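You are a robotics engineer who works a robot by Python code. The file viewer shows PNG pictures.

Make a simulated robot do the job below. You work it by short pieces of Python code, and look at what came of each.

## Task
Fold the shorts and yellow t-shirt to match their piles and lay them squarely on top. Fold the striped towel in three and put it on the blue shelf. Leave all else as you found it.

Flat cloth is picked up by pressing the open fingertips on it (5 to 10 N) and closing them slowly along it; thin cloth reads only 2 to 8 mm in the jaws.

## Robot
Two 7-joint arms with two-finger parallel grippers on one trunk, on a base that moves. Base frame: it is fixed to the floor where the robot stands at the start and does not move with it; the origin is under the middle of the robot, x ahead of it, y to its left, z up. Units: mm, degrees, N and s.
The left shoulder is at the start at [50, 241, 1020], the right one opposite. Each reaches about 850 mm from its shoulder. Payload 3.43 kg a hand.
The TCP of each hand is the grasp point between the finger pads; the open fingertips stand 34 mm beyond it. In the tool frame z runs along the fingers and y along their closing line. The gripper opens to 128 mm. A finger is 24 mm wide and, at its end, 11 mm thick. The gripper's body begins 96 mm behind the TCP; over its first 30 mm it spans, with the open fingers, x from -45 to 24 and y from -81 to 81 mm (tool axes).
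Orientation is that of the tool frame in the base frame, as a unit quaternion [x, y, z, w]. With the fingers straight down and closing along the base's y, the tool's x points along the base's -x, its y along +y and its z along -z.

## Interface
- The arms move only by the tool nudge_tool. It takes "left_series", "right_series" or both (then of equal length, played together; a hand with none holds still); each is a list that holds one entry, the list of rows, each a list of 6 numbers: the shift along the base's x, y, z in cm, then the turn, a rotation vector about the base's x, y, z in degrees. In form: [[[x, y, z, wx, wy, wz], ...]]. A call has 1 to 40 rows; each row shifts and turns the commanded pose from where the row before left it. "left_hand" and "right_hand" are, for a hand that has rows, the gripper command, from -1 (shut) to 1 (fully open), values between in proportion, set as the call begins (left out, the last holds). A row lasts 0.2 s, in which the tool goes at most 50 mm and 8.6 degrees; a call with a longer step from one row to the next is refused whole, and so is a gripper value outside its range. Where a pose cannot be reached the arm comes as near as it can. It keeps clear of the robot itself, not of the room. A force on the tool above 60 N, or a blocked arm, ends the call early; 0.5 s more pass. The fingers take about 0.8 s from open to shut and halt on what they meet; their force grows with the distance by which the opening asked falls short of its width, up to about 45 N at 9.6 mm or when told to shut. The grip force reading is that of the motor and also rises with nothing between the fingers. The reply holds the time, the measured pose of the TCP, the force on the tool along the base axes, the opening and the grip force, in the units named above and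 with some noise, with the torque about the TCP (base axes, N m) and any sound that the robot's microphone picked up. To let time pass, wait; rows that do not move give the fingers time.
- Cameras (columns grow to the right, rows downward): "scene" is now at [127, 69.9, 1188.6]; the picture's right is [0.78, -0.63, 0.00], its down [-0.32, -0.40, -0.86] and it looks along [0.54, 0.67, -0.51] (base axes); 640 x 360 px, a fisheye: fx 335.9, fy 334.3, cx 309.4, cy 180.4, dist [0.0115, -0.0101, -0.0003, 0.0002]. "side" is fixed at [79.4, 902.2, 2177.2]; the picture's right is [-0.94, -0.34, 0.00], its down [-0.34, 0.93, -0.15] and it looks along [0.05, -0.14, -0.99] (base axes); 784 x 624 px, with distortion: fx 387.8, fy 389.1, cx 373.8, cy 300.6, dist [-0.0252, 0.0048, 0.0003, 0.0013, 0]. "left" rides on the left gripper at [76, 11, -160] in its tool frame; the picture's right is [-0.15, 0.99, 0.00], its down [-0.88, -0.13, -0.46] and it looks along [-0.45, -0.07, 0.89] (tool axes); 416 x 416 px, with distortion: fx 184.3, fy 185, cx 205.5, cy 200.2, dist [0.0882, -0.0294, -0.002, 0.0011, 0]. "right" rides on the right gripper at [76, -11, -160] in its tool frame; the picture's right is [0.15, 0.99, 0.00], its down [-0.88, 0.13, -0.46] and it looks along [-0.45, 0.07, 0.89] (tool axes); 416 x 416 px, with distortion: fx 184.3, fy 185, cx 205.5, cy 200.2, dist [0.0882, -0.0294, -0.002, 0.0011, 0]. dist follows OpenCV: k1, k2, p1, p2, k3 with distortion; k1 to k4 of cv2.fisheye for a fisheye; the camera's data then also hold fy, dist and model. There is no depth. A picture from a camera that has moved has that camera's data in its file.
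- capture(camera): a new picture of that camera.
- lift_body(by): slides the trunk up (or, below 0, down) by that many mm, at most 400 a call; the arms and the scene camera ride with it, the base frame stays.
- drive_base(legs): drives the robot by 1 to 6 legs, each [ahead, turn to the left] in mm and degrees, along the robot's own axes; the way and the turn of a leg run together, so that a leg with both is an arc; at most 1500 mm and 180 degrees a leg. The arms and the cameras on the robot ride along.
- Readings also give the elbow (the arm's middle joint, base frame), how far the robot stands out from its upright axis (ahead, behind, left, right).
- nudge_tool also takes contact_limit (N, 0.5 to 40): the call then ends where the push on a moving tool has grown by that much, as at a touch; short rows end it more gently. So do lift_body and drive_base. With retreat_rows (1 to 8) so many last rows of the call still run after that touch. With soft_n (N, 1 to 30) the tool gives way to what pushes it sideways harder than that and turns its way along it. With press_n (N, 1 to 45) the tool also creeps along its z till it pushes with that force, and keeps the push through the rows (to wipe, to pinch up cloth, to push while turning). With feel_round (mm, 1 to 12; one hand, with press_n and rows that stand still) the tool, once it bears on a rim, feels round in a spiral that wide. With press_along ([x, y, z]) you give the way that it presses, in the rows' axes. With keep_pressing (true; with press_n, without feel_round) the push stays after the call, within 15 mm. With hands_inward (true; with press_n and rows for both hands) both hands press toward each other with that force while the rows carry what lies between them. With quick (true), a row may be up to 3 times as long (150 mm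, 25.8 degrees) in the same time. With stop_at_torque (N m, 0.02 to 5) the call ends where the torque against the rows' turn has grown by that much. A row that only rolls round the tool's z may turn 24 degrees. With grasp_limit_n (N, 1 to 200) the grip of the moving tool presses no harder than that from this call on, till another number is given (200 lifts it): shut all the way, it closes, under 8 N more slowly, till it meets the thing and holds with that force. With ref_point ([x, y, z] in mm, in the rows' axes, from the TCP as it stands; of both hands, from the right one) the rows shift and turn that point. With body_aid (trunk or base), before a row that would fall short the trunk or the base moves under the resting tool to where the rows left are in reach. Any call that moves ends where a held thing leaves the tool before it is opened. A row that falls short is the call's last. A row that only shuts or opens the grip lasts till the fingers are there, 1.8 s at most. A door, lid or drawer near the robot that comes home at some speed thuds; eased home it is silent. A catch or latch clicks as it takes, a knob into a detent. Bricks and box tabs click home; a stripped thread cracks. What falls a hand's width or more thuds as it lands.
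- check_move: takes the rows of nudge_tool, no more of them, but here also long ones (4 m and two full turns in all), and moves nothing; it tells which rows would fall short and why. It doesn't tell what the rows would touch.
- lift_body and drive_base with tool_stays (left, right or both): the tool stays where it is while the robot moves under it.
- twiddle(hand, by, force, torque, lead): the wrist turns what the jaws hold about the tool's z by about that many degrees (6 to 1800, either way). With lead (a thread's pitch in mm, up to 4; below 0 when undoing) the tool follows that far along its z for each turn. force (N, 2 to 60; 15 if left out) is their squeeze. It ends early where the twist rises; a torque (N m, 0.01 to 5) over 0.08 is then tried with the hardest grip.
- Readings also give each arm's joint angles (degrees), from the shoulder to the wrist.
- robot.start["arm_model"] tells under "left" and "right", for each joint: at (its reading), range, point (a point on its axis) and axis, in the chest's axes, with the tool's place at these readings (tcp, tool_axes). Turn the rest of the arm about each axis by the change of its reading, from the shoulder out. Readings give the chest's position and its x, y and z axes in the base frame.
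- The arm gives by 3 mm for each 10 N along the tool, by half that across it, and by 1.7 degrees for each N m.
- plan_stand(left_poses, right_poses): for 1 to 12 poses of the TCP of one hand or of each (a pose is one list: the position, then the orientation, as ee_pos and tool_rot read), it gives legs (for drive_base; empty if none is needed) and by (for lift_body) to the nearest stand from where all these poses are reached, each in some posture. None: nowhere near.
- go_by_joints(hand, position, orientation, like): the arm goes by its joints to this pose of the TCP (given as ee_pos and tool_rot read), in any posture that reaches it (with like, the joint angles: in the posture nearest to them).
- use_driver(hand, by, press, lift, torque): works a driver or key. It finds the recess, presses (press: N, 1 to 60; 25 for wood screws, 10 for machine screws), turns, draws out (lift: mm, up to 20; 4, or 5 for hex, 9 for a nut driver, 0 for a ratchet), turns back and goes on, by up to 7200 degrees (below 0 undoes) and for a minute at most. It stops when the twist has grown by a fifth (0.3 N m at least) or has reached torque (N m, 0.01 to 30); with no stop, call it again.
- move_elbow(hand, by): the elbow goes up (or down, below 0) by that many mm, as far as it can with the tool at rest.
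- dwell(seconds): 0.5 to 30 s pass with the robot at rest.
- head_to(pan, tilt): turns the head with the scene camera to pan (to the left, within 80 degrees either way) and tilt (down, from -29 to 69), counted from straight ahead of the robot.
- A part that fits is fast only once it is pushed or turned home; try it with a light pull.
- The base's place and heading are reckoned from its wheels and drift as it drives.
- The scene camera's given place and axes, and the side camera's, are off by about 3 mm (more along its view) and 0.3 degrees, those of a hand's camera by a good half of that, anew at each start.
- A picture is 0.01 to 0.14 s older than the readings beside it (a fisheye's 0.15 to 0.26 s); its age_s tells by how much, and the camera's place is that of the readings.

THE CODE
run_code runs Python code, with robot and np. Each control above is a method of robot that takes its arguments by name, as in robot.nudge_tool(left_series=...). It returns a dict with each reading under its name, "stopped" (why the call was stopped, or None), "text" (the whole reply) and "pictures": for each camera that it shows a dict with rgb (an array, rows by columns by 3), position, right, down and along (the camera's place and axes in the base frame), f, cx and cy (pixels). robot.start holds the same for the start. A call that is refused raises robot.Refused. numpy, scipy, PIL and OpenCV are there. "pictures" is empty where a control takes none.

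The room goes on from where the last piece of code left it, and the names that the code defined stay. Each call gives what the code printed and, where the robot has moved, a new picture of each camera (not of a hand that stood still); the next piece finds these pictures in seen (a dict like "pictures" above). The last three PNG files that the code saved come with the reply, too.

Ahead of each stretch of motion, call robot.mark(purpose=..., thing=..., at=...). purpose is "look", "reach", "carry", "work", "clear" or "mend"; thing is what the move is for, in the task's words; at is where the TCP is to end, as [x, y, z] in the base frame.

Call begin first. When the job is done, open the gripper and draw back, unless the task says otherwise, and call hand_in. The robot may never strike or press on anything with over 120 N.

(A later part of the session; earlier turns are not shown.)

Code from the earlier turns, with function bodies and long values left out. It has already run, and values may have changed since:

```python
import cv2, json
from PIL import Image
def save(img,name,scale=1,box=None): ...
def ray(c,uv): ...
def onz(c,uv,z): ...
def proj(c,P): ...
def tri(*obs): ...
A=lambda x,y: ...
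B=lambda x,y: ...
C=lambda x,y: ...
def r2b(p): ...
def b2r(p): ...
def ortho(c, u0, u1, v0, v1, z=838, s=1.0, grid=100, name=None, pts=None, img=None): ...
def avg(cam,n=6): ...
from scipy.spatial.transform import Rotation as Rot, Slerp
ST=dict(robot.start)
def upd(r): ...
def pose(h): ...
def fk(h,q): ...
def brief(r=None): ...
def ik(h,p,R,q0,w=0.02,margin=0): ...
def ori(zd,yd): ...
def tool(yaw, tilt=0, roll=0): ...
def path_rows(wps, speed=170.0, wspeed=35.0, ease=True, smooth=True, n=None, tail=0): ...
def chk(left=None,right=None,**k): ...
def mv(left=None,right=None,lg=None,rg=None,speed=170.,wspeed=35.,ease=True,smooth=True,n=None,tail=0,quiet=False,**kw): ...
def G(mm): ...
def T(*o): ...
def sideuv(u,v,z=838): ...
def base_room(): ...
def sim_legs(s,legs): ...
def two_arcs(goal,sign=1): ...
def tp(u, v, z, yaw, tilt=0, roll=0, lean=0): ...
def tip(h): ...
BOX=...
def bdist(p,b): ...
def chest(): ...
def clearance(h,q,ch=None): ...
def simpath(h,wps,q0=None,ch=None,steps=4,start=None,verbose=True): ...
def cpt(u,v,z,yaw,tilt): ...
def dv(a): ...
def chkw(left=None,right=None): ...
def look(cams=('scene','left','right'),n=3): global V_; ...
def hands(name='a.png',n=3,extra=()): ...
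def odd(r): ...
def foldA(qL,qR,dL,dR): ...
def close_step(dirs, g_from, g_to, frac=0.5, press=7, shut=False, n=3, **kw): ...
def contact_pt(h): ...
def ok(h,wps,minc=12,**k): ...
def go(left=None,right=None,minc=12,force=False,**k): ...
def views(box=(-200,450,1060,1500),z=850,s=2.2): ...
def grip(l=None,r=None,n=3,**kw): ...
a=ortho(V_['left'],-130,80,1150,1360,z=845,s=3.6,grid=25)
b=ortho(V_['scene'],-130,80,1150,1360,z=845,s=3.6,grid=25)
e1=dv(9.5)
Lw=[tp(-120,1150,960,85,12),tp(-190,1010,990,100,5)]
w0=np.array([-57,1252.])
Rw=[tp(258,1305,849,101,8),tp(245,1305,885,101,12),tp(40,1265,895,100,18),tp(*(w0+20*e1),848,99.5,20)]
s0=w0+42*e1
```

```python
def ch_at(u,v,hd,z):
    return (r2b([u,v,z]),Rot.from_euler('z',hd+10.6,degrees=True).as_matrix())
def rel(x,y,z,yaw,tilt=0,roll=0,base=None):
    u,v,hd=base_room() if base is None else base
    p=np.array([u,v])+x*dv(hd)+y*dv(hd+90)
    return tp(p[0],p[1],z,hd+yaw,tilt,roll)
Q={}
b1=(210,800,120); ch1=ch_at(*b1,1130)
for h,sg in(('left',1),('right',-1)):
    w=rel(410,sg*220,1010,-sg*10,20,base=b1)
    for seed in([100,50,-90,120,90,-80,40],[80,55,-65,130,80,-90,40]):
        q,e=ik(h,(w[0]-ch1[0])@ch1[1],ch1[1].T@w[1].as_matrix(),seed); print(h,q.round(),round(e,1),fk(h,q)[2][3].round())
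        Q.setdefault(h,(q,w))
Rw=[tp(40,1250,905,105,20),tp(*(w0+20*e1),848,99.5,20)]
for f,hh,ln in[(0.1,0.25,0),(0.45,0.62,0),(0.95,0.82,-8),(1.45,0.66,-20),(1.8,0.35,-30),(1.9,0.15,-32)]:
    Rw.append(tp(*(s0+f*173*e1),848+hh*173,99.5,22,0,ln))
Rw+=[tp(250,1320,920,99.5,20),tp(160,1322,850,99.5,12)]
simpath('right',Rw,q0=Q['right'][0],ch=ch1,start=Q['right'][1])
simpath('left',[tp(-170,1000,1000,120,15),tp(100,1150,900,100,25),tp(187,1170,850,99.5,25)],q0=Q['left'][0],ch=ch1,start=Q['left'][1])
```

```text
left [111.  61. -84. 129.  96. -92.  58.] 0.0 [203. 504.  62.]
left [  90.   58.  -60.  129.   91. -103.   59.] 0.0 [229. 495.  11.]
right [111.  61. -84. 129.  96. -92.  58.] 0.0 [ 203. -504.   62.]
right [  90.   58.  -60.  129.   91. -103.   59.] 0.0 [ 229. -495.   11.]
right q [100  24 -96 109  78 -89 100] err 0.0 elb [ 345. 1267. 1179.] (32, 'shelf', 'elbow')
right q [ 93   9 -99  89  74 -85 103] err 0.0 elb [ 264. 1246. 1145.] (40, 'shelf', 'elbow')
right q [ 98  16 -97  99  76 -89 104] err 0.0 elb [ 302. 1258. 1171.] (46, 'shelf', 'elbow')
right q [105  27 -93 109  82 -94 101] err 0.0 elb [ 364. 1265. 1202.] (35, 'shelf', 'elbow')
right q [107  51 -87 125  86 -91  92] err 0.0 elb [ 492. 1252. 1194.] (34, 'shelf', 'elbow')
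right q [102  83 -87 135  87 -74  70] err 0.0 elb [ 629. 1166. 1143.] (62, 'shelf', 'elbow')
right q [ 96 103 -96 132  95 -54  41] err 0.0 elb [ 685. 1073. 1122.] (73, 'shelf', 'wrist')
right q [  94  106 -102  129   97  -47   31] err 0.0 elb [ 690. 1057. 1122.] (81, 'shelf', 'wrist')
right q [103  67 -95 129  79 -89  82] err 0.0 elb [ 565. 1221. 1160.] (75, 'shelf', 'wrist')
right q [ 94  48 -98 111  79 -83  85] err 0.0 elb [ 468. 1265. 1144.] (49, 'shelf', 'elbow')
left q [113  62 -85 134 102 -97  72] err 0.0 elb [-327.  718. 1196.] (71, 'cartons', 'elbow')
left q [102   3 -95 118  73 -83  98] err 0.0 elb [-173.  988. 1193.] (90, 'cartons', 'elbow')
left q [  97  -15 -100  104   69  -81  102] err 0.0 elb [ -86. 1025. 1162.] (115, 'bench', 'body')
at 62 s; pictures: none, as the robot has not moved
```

```python
robot.mark(purpose='clear',thing='shorts',at=tp(290,1270,990,101,16)[0].round().tolist())
Lw=[tp(-70,1240,930,80,14),tp(-66,1238,950,80,15),tp(-50,1230,1000,82,18)]
Rw=[tp(258,1303,849,101,8),tp(262,1300,885,101,11),tp(340,1260,1000,104,18)]
if go(Lw,Rw,speed=150,lg=G(60),rg=G(44)):
    views(z=846)
    robot.mark(purpose='reach',thing='shorts',at=tp(-40,1255,850,99.5,20)[0].round().tolist())
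    r=upd(robot.drive_base(legs=[[-310,-12]])); odd(r)
    r=upd(robot.lift_body(by=50)); odd(r); brief()
    cp,cR=chest()
    for h,sg in(('left',1),('right',-1)):
        w=rel(410,sg*220,1030,-sg*10,20)
        q,e=ik(h,(w[0]-cp)@cR,cR.T@w[1].as_matrix(),[100,58,-72,129,93,-98,58]); Q[h]=(q,w); print(h,q.round(),e)
        q0=np.array(ST[h+'_joint angles'])
        for t in np.linspace(0,1,9):
            qq=q0*(1-t)+q*t; p,R,pts=fk(h,qq); print('  ',b2r(cR@p+cp).round(),b2r(cR@pts[3]+cp).round(),clearance(h,qq))
```

```text
left sim: err 0.0 clear (52, 'lwall', 'elbow') q [-37 123  64 121 112 -81  44]
right sim: err 0.0 clear (63, 'shelf', 'wrist') q [ 140   47 -108  123  -68   82 -115]
every row is in reach
left room [ -51.6 1219.9 1032.2] tip [ -50.1 1230.3  999.9] z [ 0.04  0.31 -0.95] y [-0.99  0.14 -0.  ] F [-0.7, -0.3, 0.1] gap 60.5 gf 0.1 
    q [-37.0, 123.1, 64.8, 120.7, 111.3, -81.4, 43.7] elb [-284.  948. 1222.]
right room [ 342.5 1250.1 1032.1] tip [ 339.8 1260.3  999.8] z [-0.08  0.3  -0.95] y [-0.97 -0.25  0.  ] F [-1.3, 1.1, 1.2] gap 44.3 gf 0.0 
    q [139.6, 47.4, -107.9, 123.7, -68.5, 81.7, -114.9] elb [ 651. 1102. 1247.]
base room [224.5 846. ] hd 97.2 chest z 1080.1 out [440.0, 280.0, 560.0, 520.0] stopped None t 64.6
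left room [  40.7  957.9 1081.9] tip [  44.3  967.7 1049.6] z [ 0.11  0.29 -0.95] y [-0.94  0.34  0.  ] F [0.0, 0.9, 0.4] gap 60.5 gf 0.2 
    q [-36.9, 123.2, 64.7, 120.6, 111.5, -81.4, 43.7] elb [-243.  740. 1273.]
right room [ 431.7  905.6 1081.3] tip [ 431.3  916.2 1049. ] z [-0.01  0.31 -0.95] y [-1.   -0.04 -0.  ] F [-1.1, -1.7, 0.6] gap 44.3 gf 0.0 
    q [139.7, 47.2, -108.1, 123.7, -68.4, 81.6, -114.8] elb [ 703.  698. 1297.]
base room [232.9 535.4] hd 85.3 chest z 1129.8 out [440.0, 280.0, 560.0, 520.0] stopped None t 68.4
left [ 102.   59.  -70.  126.   96. -100.   58.] 0.0006338157752666805
   [  41.  958. 1082.] [-243.  741. 1272.] (187, 'cartons', 'elbow')
   [ -36.  959. 1094.] [-272.  686. 1262.] (159, 'cartons', 'elbow')
   [ -88.  949. 1091.] [-294.  647. 1230.] (121, 'cartons', 'elbow')
   [-108.  941. 1075.] [-308.  632. 1187.] (83, 'cartons', 'elbow')
   [ -97.  940. 1057.] [-312.  642. 1144.] (57, 'cartons', 'elbow')
   [ -64.  945. 1045.] [-306.  674. 1116.] (55, 'cartons', 'elbow')
   [ -21.  949. 1044.] [-292.  718. 1109.] (69, 'cartons', 'elbow')
   [  19.  951. 1051.] [-271.  762. 1129.] (92, 'cartons', 'elbow')
   [  44.  951. 1062.] [-245.  794. 1174.] (130, 'cartons', 'elbow')
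right [ 102.   59.  -70.  126.   96. -100.   58.] 0.0006235317950833847
   [ 432.  905. 1081.] [ 703.  697. 1297.] (239, 'green', 'upper')
   [ 311.  861. 1106.] [ 709.  705. 1282.] (239, 'green', 'upper')
   [ 232.  842. 1193.] [ 715.  711. 1266.] (239, 'green', 'upper')
   [ 216.  874. 1292.] [ 721.  715. 1250.] (239, 'green', 'upper')
   [ 254.  946. 1346.] [ 726.  718. 1234.] (239, 'green', 'upper')
   [ 320. 1019. 1324.] [ 732.  719. 1218.] (239, 'green', 'upper')
   [ 386. 1048. 1238.] [ 737.  719. 1203.] (239, 'green', 'upper')
   [ 440. 1009. 1134.] [ 742.  717. 1188.] (239, 'green', 'upper')
   [ 487.  914. 1062.] [ 746.  713. 1174.] (239, 'green', 'upper')
at 68 s; pictures: scene, right, left, side, a.png, b.png, c.png
```

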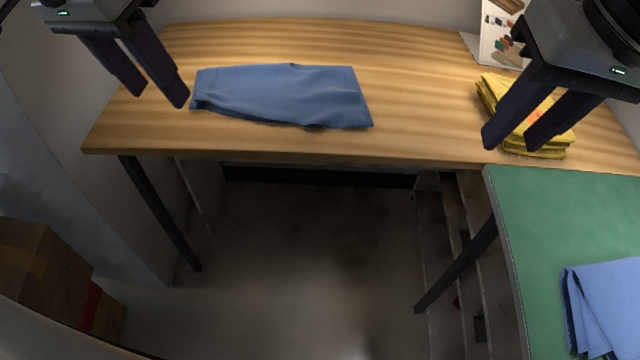

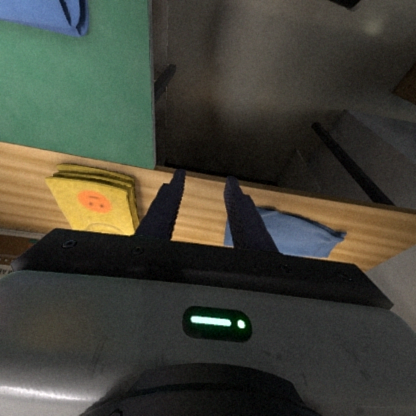

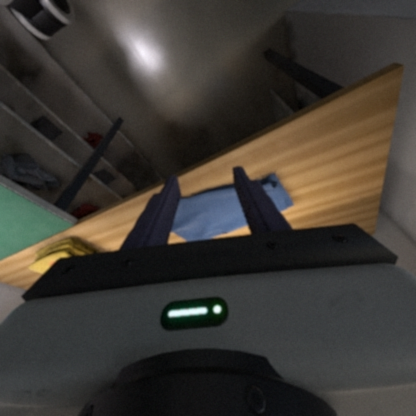

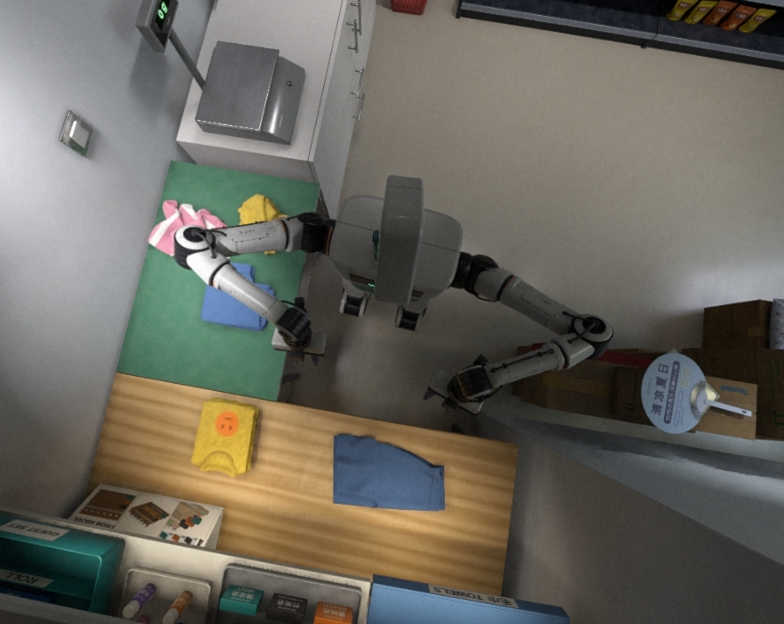

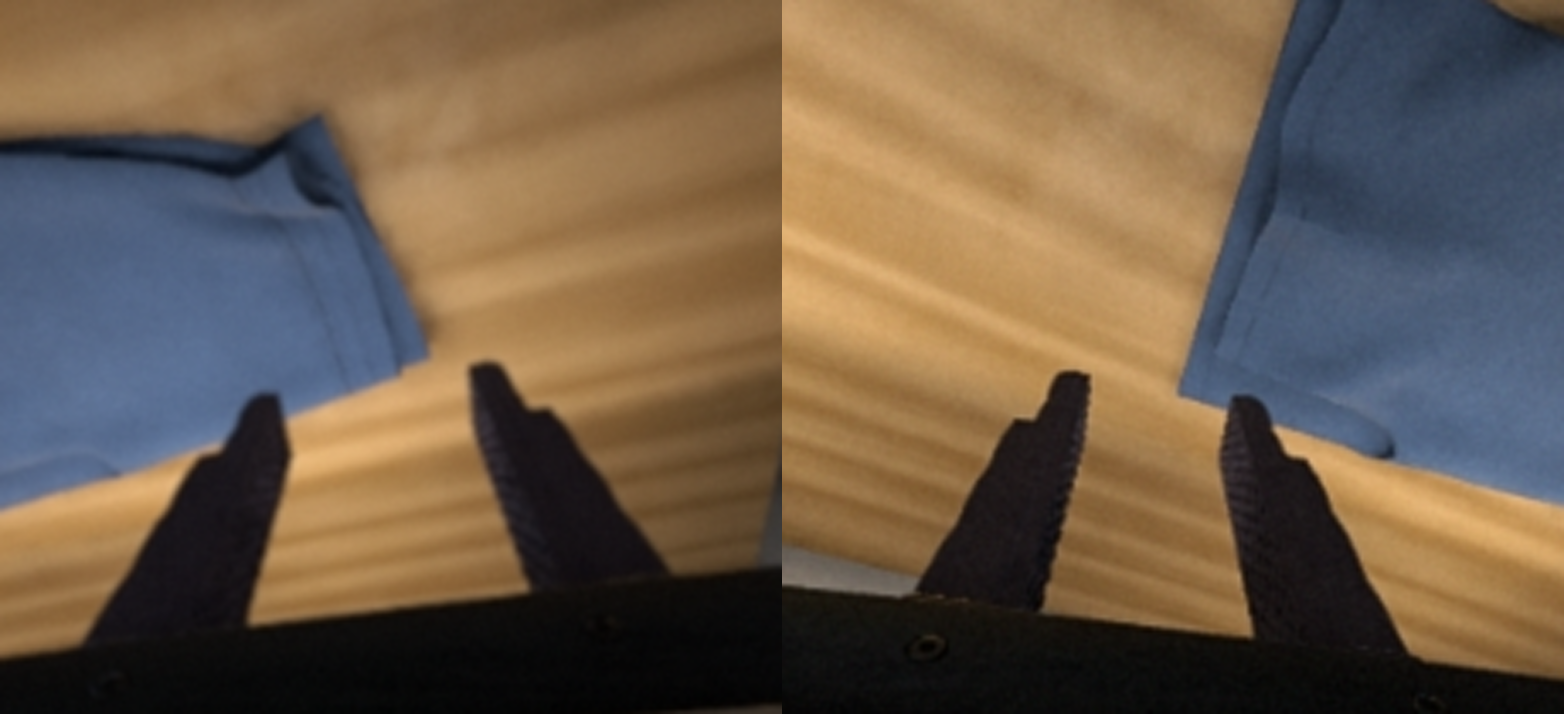

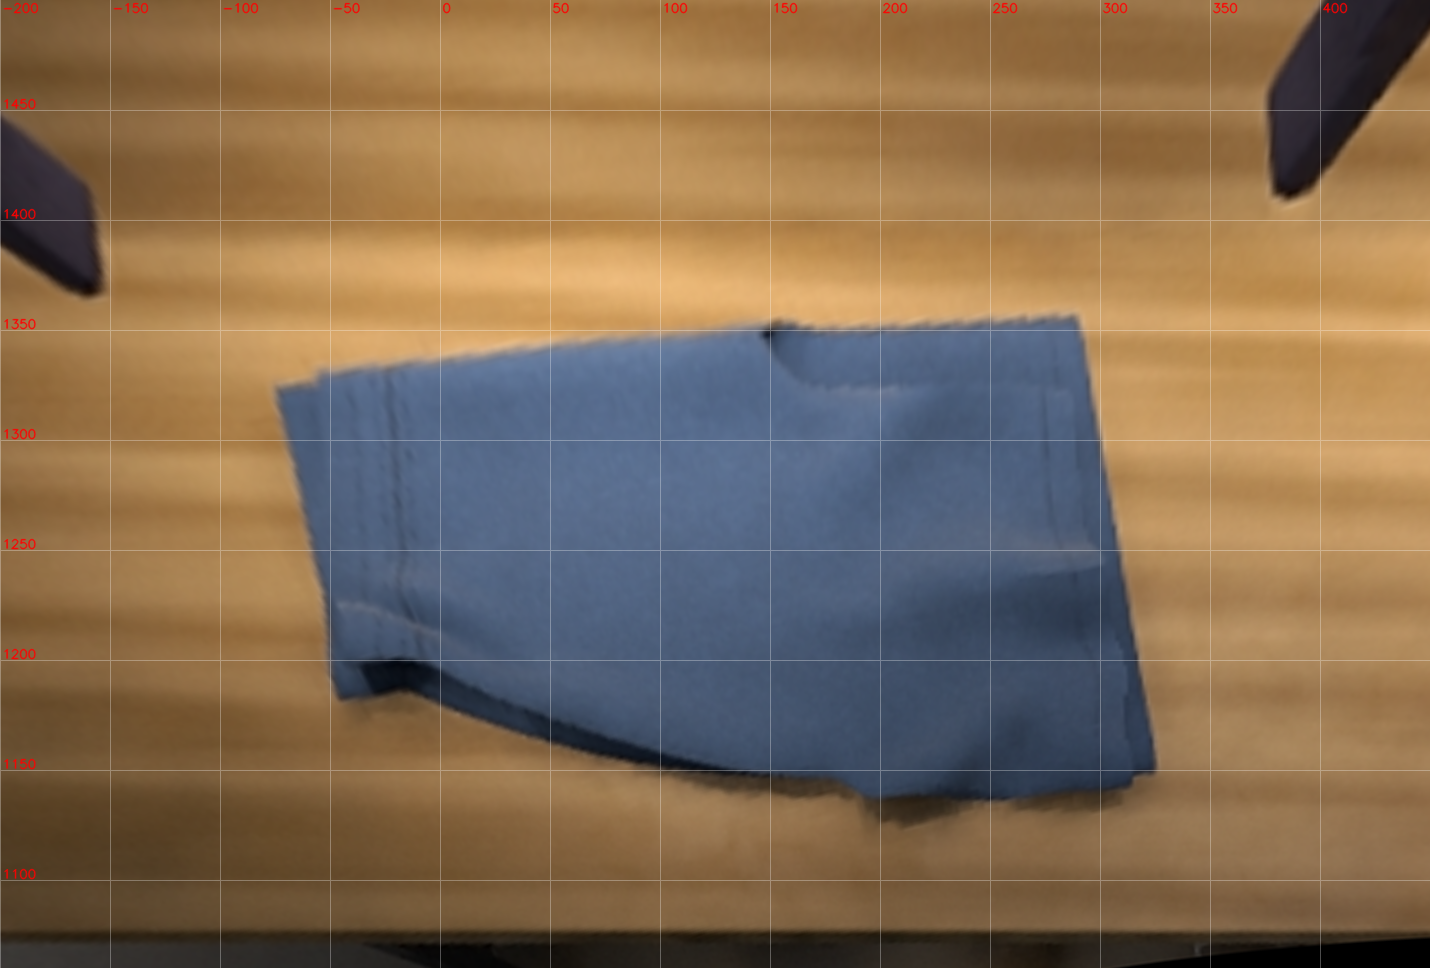

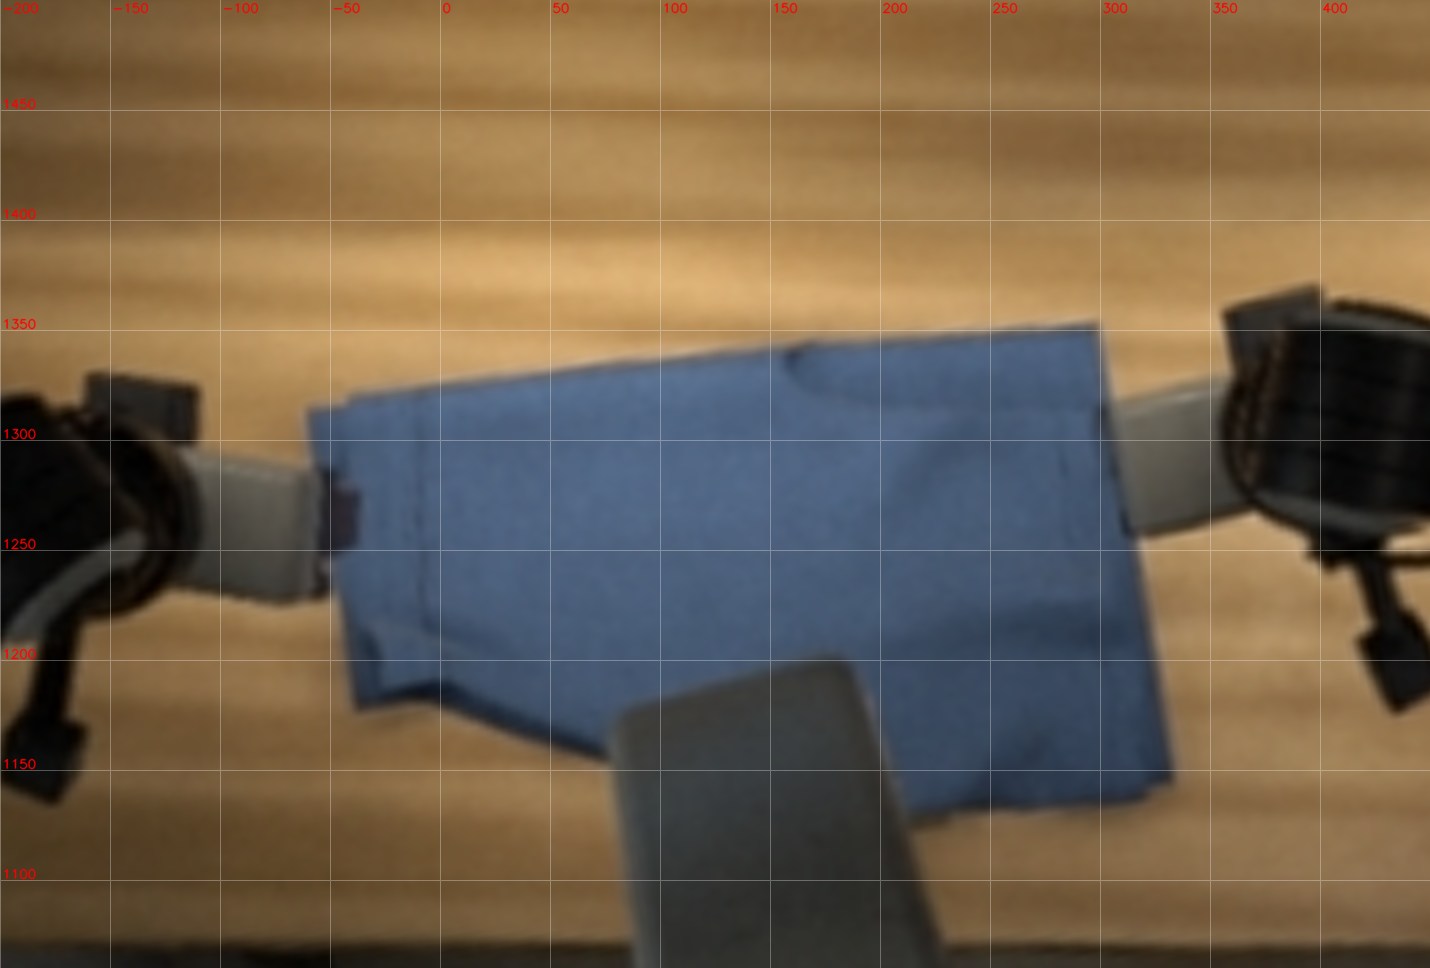

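```python
def gj(h,w,q):
    try:
        r=upd(robot.go_by_joints(hand=h,position=w[0].tolist(),orientation=w[1].as_quat().tolist(),like=[float(x) for x in q])); odd(r); return r
    except robot.Refused as e: print('refused',e)
for h in('left','right'): gj(h,Q[h][1],Q[h][0])
brief()
```

```text
left room [  44.   950.4 1061.8] tip [  47.1  961.7 1029.9] z [ 0.09  0.33 -0.94] y [-0.97  0.25 -0.  ] F [-0.6, 0.1, 1.1] gap 60.5 gf 0.1 
    q [100.0, 58.7, -67.7, 126.3, 95.8, -100.9, 58.1] elb [-244.  795. 1168.]
right room [ 487.1  915.1 1061.9] tip [ 486.1  926.8 1030. ] z [-0.03  0.34 -0.94] y [-1.  -0.1 -0. ] F [1.0, 0.3, 1.9] gap 44.3 gf 0.0 
    q [100.5, 59.0, -68.1, 126.5, 95.7, -100.9, 58.0] elb [ 746.  715. 1169.]
base room [232.9 535.4] hd 85.3 chest z 1130.0 out [430.0, 280.0, 560.0, 560.0] stopped None t 78.9
at 79 s; pictures: scene, right, left, side
```

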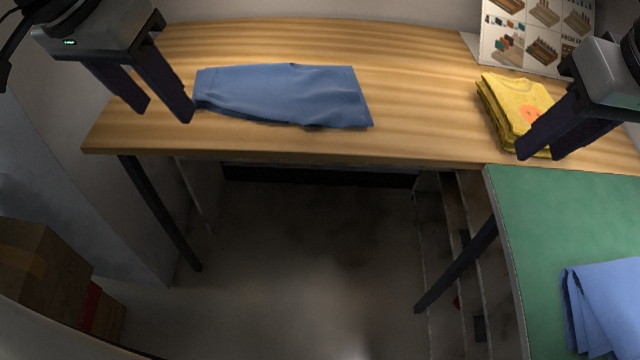

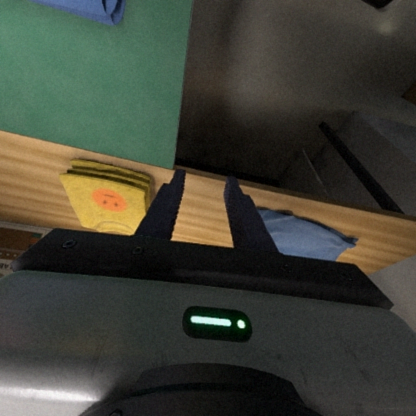

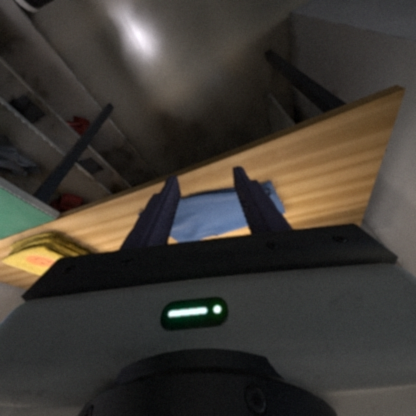

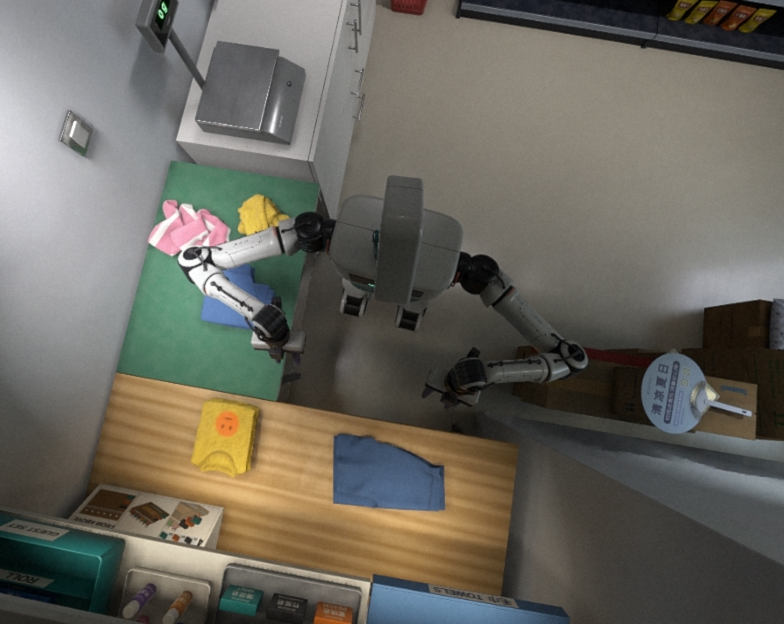

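```python
def drive_check(legs,z=None):
    s=base_room(); z=z or ST['chest position'][2]; worst=(1e9,); wb=1e9
    for d,a in legs:
        for t in np.linspace(0,1,9)[1:]:
            b=sim_legs(s,[[d*t,a*t]]); ch=ch_at(*b,z)
            for h in('left','right'):
                c=clearance(h,ST[h+'_joint angles'],ch)+(h,)
                if c[0]<worst[0]: worst=c
            for x,y in[(100,250),(100,-250),(-100,250),(-100,-250),(-280,150),(-280,-150),(200,140),(200,-140)]:
                p=np.r_[b[:2]+x*dv(b[2])+y*dv(b[2]+90),820]
                wb=min(wb,min(bdist(p,BOX[k]) for k in('green','bench','cartons','scale','lwall')))
        s=sim_legs(s,[[d,a]])
    print('drive to',s.round(),'arms',worst,'body',round(wb)); return worst[0]>15 and wb>15
def drive(legs,**k):
    legs=[[float(a),float(b)] for a,b in legs]
    if drive_check(legs):
        r=upd(robot.drive_base(legs=legs,**k)); odd(r); brief(); return r
    print('NOT DRIVEN')
legs=two_arcs([205,800,120]); print(legs)
if drive(legs):
    upd(robot.head_to(pan=-12,tilt=54)); look(('scene','left','right','side'))
    ims=[ortho(V_[c],-150,400,1060,1420,z=845,s=1.4,grid=50) for c in ('scene','left','right','side')]
    Image.fromarray(np.vstack([np.hstack(ims[:2]),np.hstack(ims[2:])])).save('a.png')
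```

```text
[[np.float64(135.4), np.float64(4.2)], [np.float64(135.4), np.float64(30.5)]]
drive to [205. 800. 120.] arms (48, 'cartons', 'elbow', 'left') body 32
left room [-187.2 1035.9 1062.2] tip [-191.1 1046.9 1030.3] z [-0.11  0.32 -0.94] y [-0.94 -0.34 -0.  ] F [0.0, -0.6, -0.6] gap 60.5 gf 0.1 
    q [100.1, 58.6, -67.6, 126.2, 95.9, -101.0, 58.1] elb [-337.  746. 1169.]
right room [ 197.4 1258.2 1062.3] tip [ 189.9 1267.2 1030.4] z [-0.22  0.27 -0.94] y [-0.77 -0.64 -0.  ] F [-0.7, -1.1, 0.9] gap 44.3 gf 0.1 
    q [100.5, 58.9, -68.1, 126.5, 95.7, -100.9, 58.0] elb [ 524. 1241. 1170.]
base room [204.5 802. ] hd 120.1 chest z 1130.0 out [430.0, 280.0, 560.0, 560.0] stopped None t 82.0
at 83 s; pictures: scene, right, left, side, a.png
```

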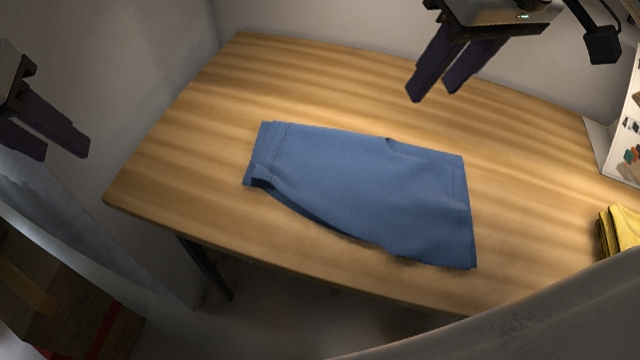

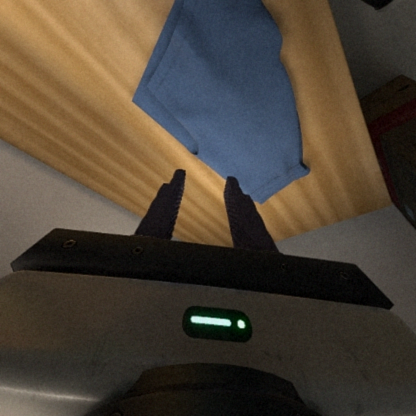

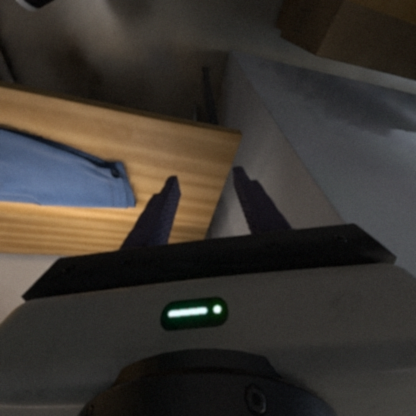

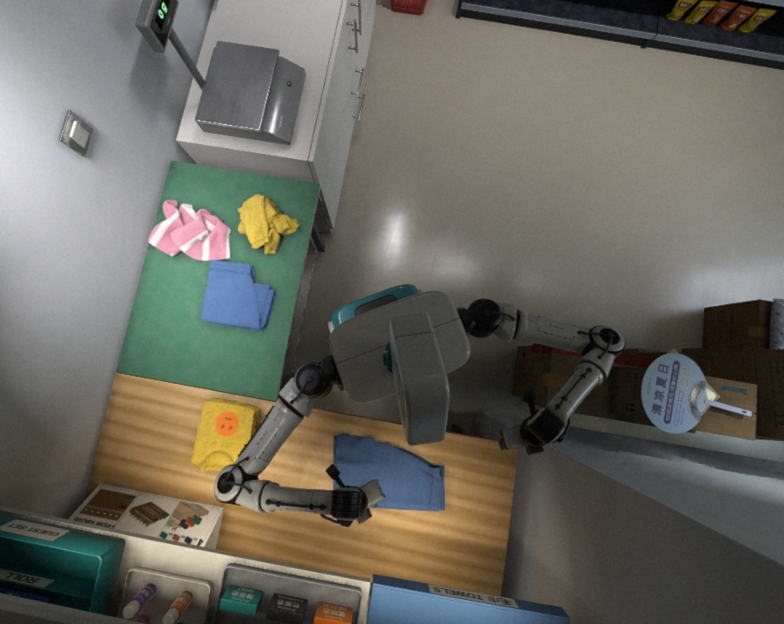

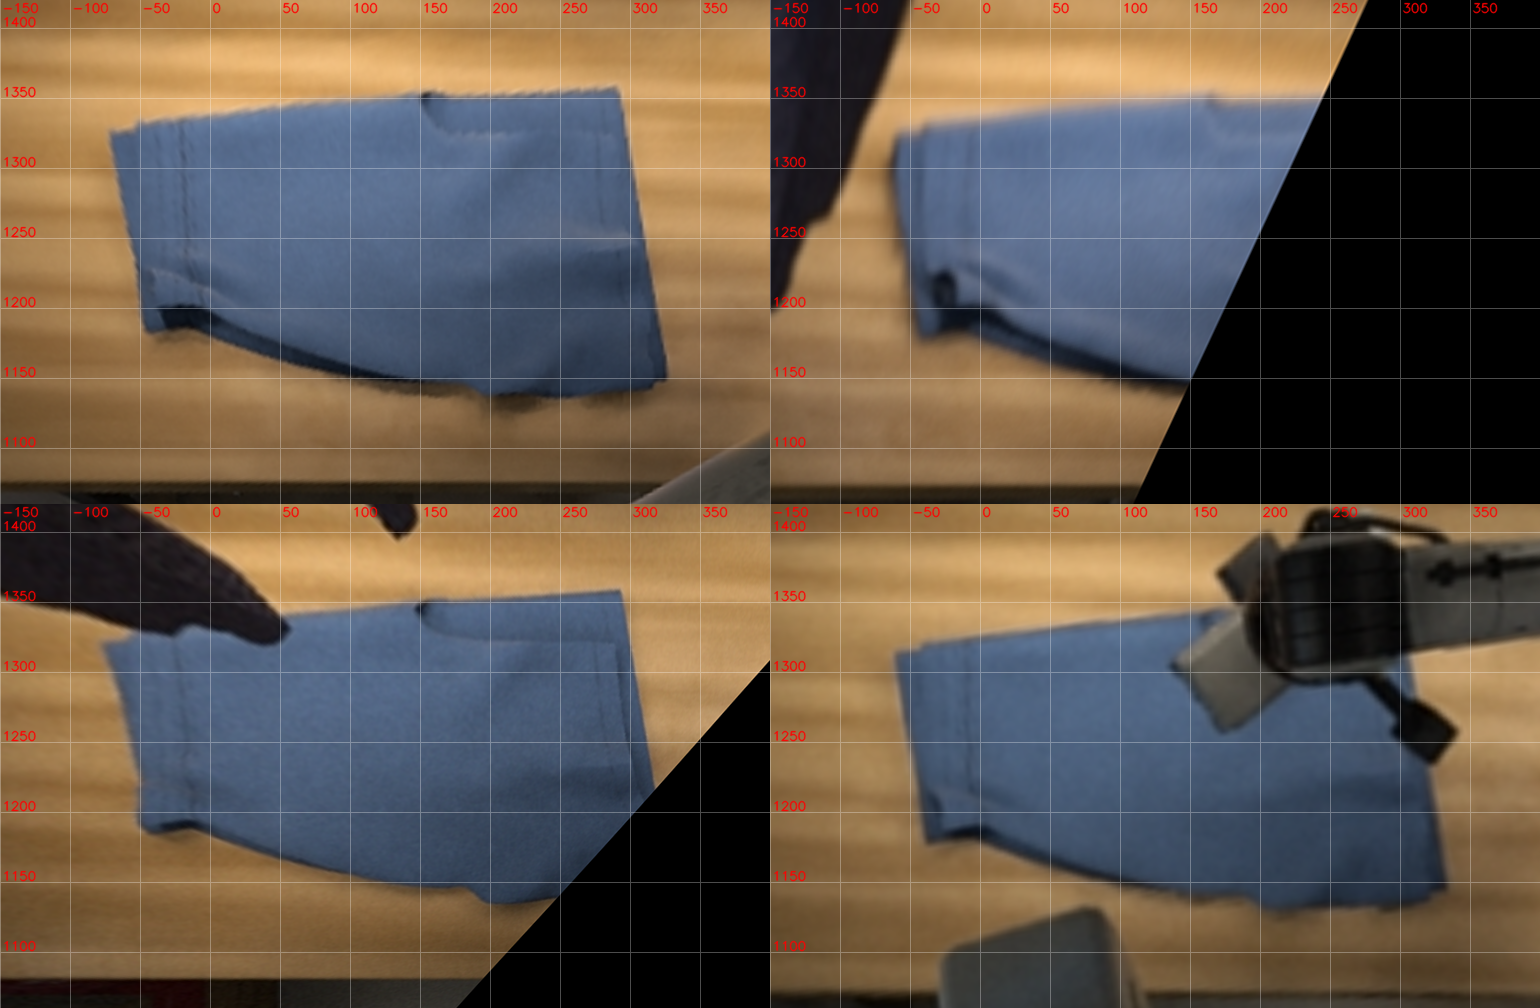

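```python
def cp2(u,v,z,yaw,tilt,lean=0):
    d=12*np.cos(np.radians(tilt)) if tilt>3 else 0
    return tp(u+d*np.cos(np.radians(yaw)),v+d*np.sin(np.radians(yaw)),z+12*np.sin(np.radians(tilt)),yaw,tilt,0,lean)
def press(hs,N=7,n=6):
    r=upd(robot.nudge_tool(**{h+'_series':[[[0]*6]*n] for h in hs},press_n=N,press_along=[0,0,-1])); odd(r); return r
w0=np.array([-56,1250.]); pc=w0+19*e1
Rw=[tp(40,1258,925,108,20),cp2(*pc,875,99.5,16,3),cp2(*pc,852,99.5,16,3.5)]
robot.mark(purpose='reach',thing='shorts',at=Rw[-1][0].round().tolist())
if go(None,Rw,speed=150,rg=G(46)):
    look(('right','scene','left')); a=ortho(V_['right'],-130,80,1150,1360,z=845,s=3.6,grid=25); b=ortho(V_['scene'],-130,80,1150,1360,z=845,s=3.6,grid=25)
    Image.fromarray(np.hstack([a,b])).save('a.png')
```

```text
right sim: err 0.0 clear (36, 'shelf', 'elbow') q [ 87   8 -89  82  71 -95  95]
every row is in reach
left room [-187.1 1036.  1062.3] tip [-191.  1047.  1030.4] z [-0.11  0.32 -0.94] y [-0.94 -0.34 -0.  ] F [-0.7, -0.3, 0.0] gap 60.5 gf 0.1 
    q [100.1, 58.6, -67.6, 126.2, 95.9, -101.1, 58.1] elb [-337.  746. 1168.]
right room [ -39.7 1254.8  887.4] tip [ -39.2 1264.4  854.8] z [ 0.01  0.28 -0.96] y [-0.99 -0.15 -0.06] F [-0.6, 1.0, 1.3] gap 44.3 gf 0.0 
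    q [86.4, 7.8, -88.2, 82.2, 70.6, -95.6, 94.5] elb [ 253. 1244. 1111.]
base room [204.5 802.2] hd 120.1 chest z 1129.6 out [550.0, 280.0, 560.0, 320.0] stopped None t 86.4
at 86 s; pictures: scene, right, side, a.png
```

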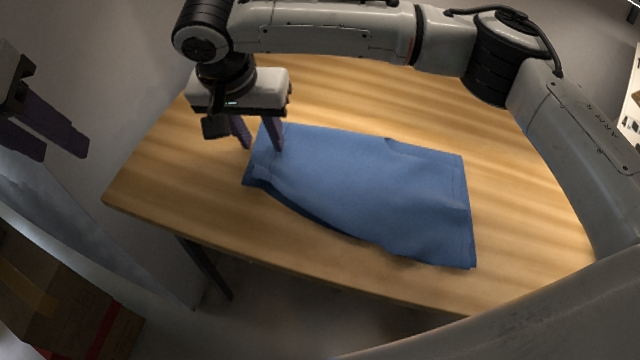

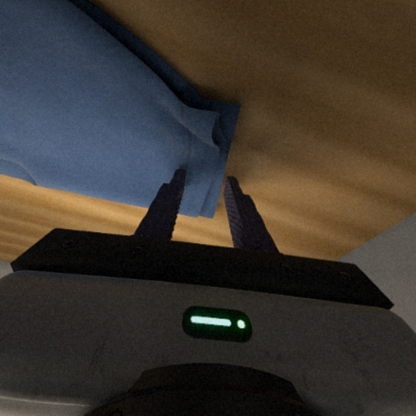

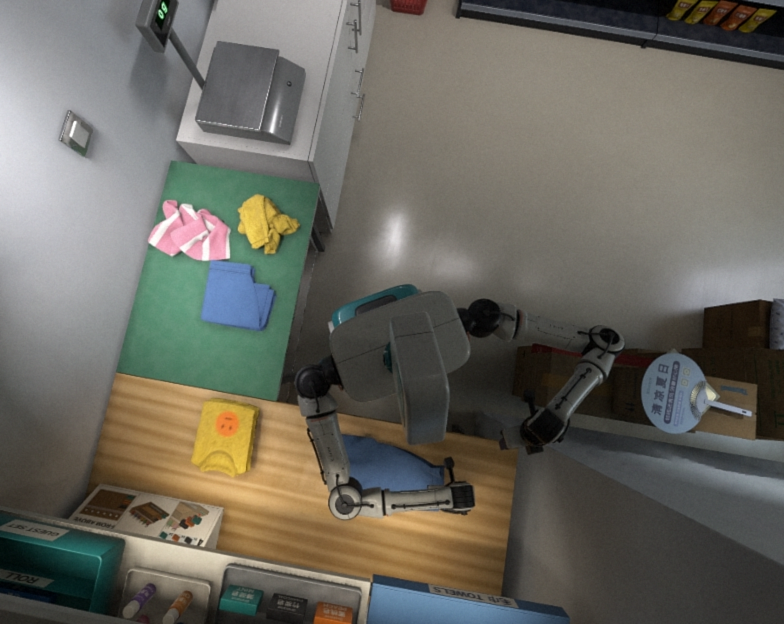

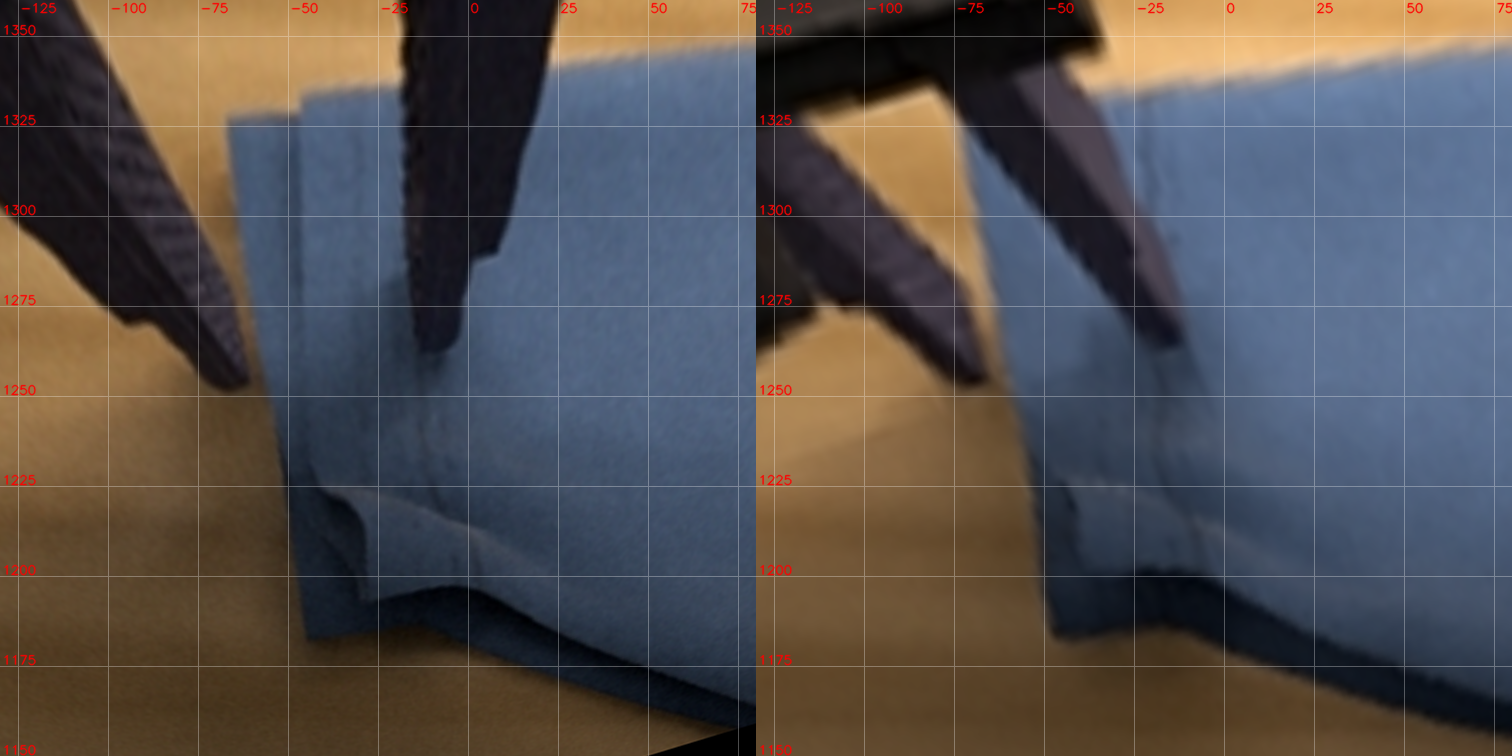

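```python
robot.mark(purpose='work',thing='shorts',at=cp2(*(pc+20*e1),843,99.5,16,3.5)[0].round().tolist())
press(['right'],7,7); brief()
D={'right':9.5}
close_step(D,44,30,n=2); close_step(D,30,17,n=2); brief()
def hand1(h,name='a.png',n=3):
    look((h,'scene'),n)
    a=cv2.resize(V_[h]['rgb'][60:270,95:325],None,fx=3.6,fy=3.6,interpolation=cv2.INTER_CUBIC)
    uv=proj(V_['scene'],r2b(tip(h))).astype(int); x0=int(np.clip(uv[0]-70,0,640-140)); y0=int(np.clip(uv[1]-70,0,360-140))
    b=cv2.resize(V_['scene']['rgb'][y0:y0+140,x0:x0+140],(756,756),interpolation=cv2.INTER_CUBIC)
    Image.fromarray(np.hstack([a,b])).save(name)
hand1('right')
```

```text
left room [-187.1 1035.9 1062.4] tip [-191.  1046.9 1030.5] z [-0.11  0.32 -0.94] y [-0.94 -0.34 -0.  ] F [-0.8, -0.3, 0.0] gap 60.5 gf 0.0 
    q [100.1, 58.6, -67.6, 126.2, 95.9, -101.1, 58.1] elb [-337.  746. 1168.]
right room [ -40.  1254.8  879.7] tip [ -39.5 1264.3  847.1] z [ 0.01  0.28 -0.96] y [-0.99 -0.15 -0.06] F [0.7, -0.1, 5.5] gap 44.3 gf 0.1 
    q [85.6, 7.7, -88.6, 82.0, 69.9, -94.9, 94.5] elb [ 253. 1243. 1106.]
base room [204.5 802.2] hd 120.1 chest z 1129.6 out [550.0, 280.0, 560.0, 320.0] stopped None t 88.0
left room [-187.1 1035.7 1062.5] tip [-190.9 1046.7 1030.6] z [-0.11  0.32 -0.94] y [-0.94 -0.34 -0.  ] F [-0.7, 0.0, -0.1] gap 60.5 gf 0.0 
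    q [100.1, 58.6, -67.6, 126.2, 95.9, -101.0, 58.1] elb [-337.  746. 1168.]
right room [ -26.3 1256.8  880. ] tip [ -25.8 1266.3  847.4] z [ 0.01  0.28 -0.96] y [-0.99 -0.15 -0.06] F [-1.6, -0.7, 6.4] gap 15.5 gf 3.2 
    q [85.4, 10.3, -88.3, 85.2, 69.8, -95.4, 95.1] elb [ 265. 1249. 1105.]
base room [204.5 802.2] hd 120.1 chest z 1129.6 out [540.0, 280.0, 560.0, 330.0] stopped None t 90.3
at 90 s; pictures: scene, right, side, a.png
```

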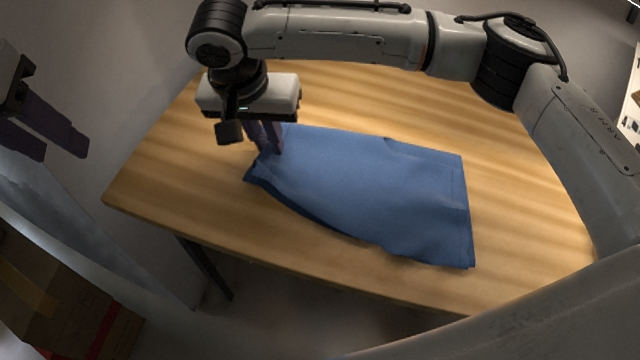

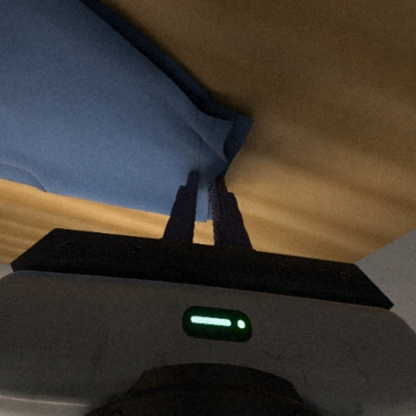

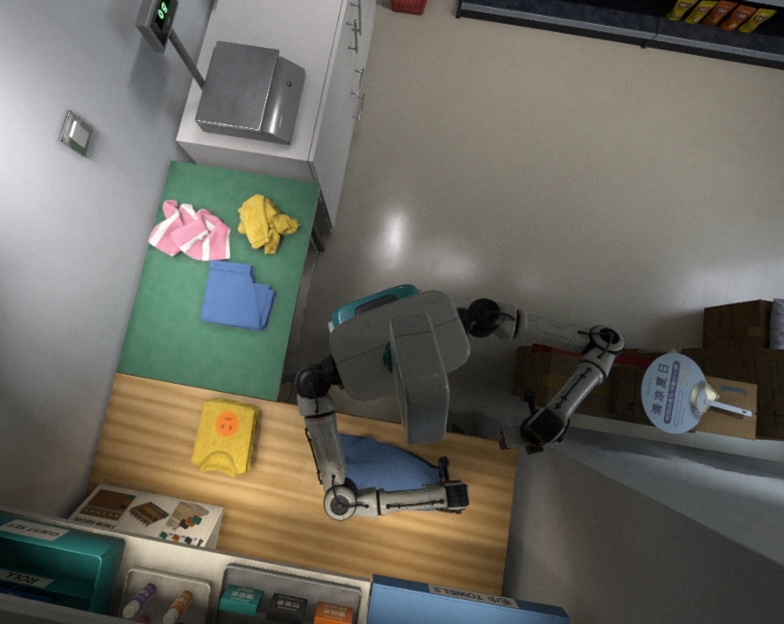

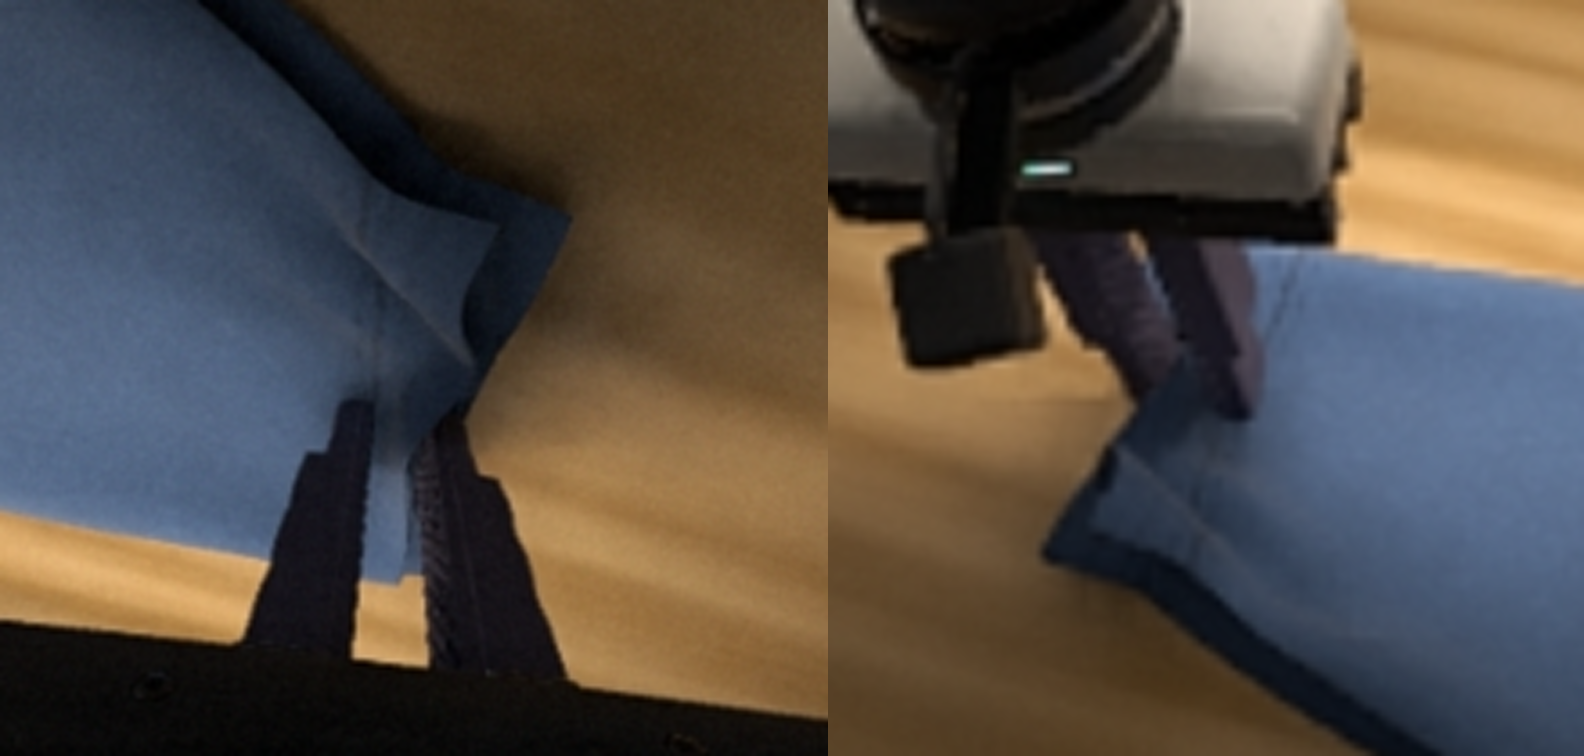

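```python
close_step(D,15.5,7,shut=True,n=4); brief()
s0=contact_pt('right')[:2]; print(s0)
def foldB(s0,L,spec):
    return [cp2(*(s0+f*L*e1),846+hh*L,99.5,tl,ln) for f,hh,tl,ln in spec]
FB=foldB(s0,173,[(0.08,0.2,17,3),(0.42,0.58,22,0),(0.9,0.8,24,-6),(1.35,0.7,24,-16),(1.68,0.42,22,-26)])
robot.mark(purpose='work',thing='shorts',at=FB[-1][0].round().tolist())
if ST['right_finger_gap']>2.5 and go(None,FB[:2],speed=110):
    hand1('right'); look(('left',)); save(V_['left']['rgb'],'b.png',3,(0,60,300,280))
```

```text
left room [-187.1 1035.6 1062.4] tip [-190.9 1046.6 1030.5] z [-0.11  0.32 -0.94] y [-0.94 -0.34 -0.  ] F [-0.7, 0.0, -0.1] gap 60.5 gf 0.0 
    q [100.1, 58.6, -67.6, 126.2, 95.9, -101.1, 58.1] elb [-337.  746. 1168.]
right room [ -22.7 1257.4  881.6] tip [ -22.3 1267.   849. ] z [ 0.01  0.28 -0.96] y [-0.99 -0.15 -0.06] F [-2.6, -0.4, 7.5] gap 7.6 gf 12.0 
    q [85.4, 11.1, -88.2, 86.4, 69.8, -95.5, 95.4] elb [ 270. 1251. 1106.]
base room [204.5 802.2] hd 120.1 chest z 1129.6 out [530.0, 280.0, 560.0, 340.0] stopped None t 91.3
[ -20.37452635 1255.66562908]
right sim: err 0.0 clear (40, 'shelf', 'elbow') q [  94   26  -81  107   75 -103   98]
every row is in reach
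left room [-187.2 1036.1 1062.4] tip [-191.  1047.1 1030.5] z [-0.11  0.32 -0.94] y [-0.94 -0.34 -0.  ] F [-0.4, 0.3, -0.8] gap 60.5 gf 0.1 
    q [100.3, 58.5, -67.5, 126.1, 96.1, -101.2, 58.1] elb [-337.  746. 1168.]
right room [  52.6 1266.   979.8] tip [  50.5 1278.5  948.2] z [-0.06  0.37 -0.93] y [-0.99 -0.17 -0.  ] F [0.9, -1.0, 1.4] gap 6.5 gf 6.9 
    q [96.9, 26.6, -84.8, 107.5, 76.8, -100.2, 99.0] elb [ 351. 1271. 1165.]
base room [204.5 802.2] hd 120.1 chest z 1128.5 out [500.0, 280.0, 560.0, 420.0] stopped None t 93.5
at 94 s; pictures: scene, right, side, a.png, b.png
```

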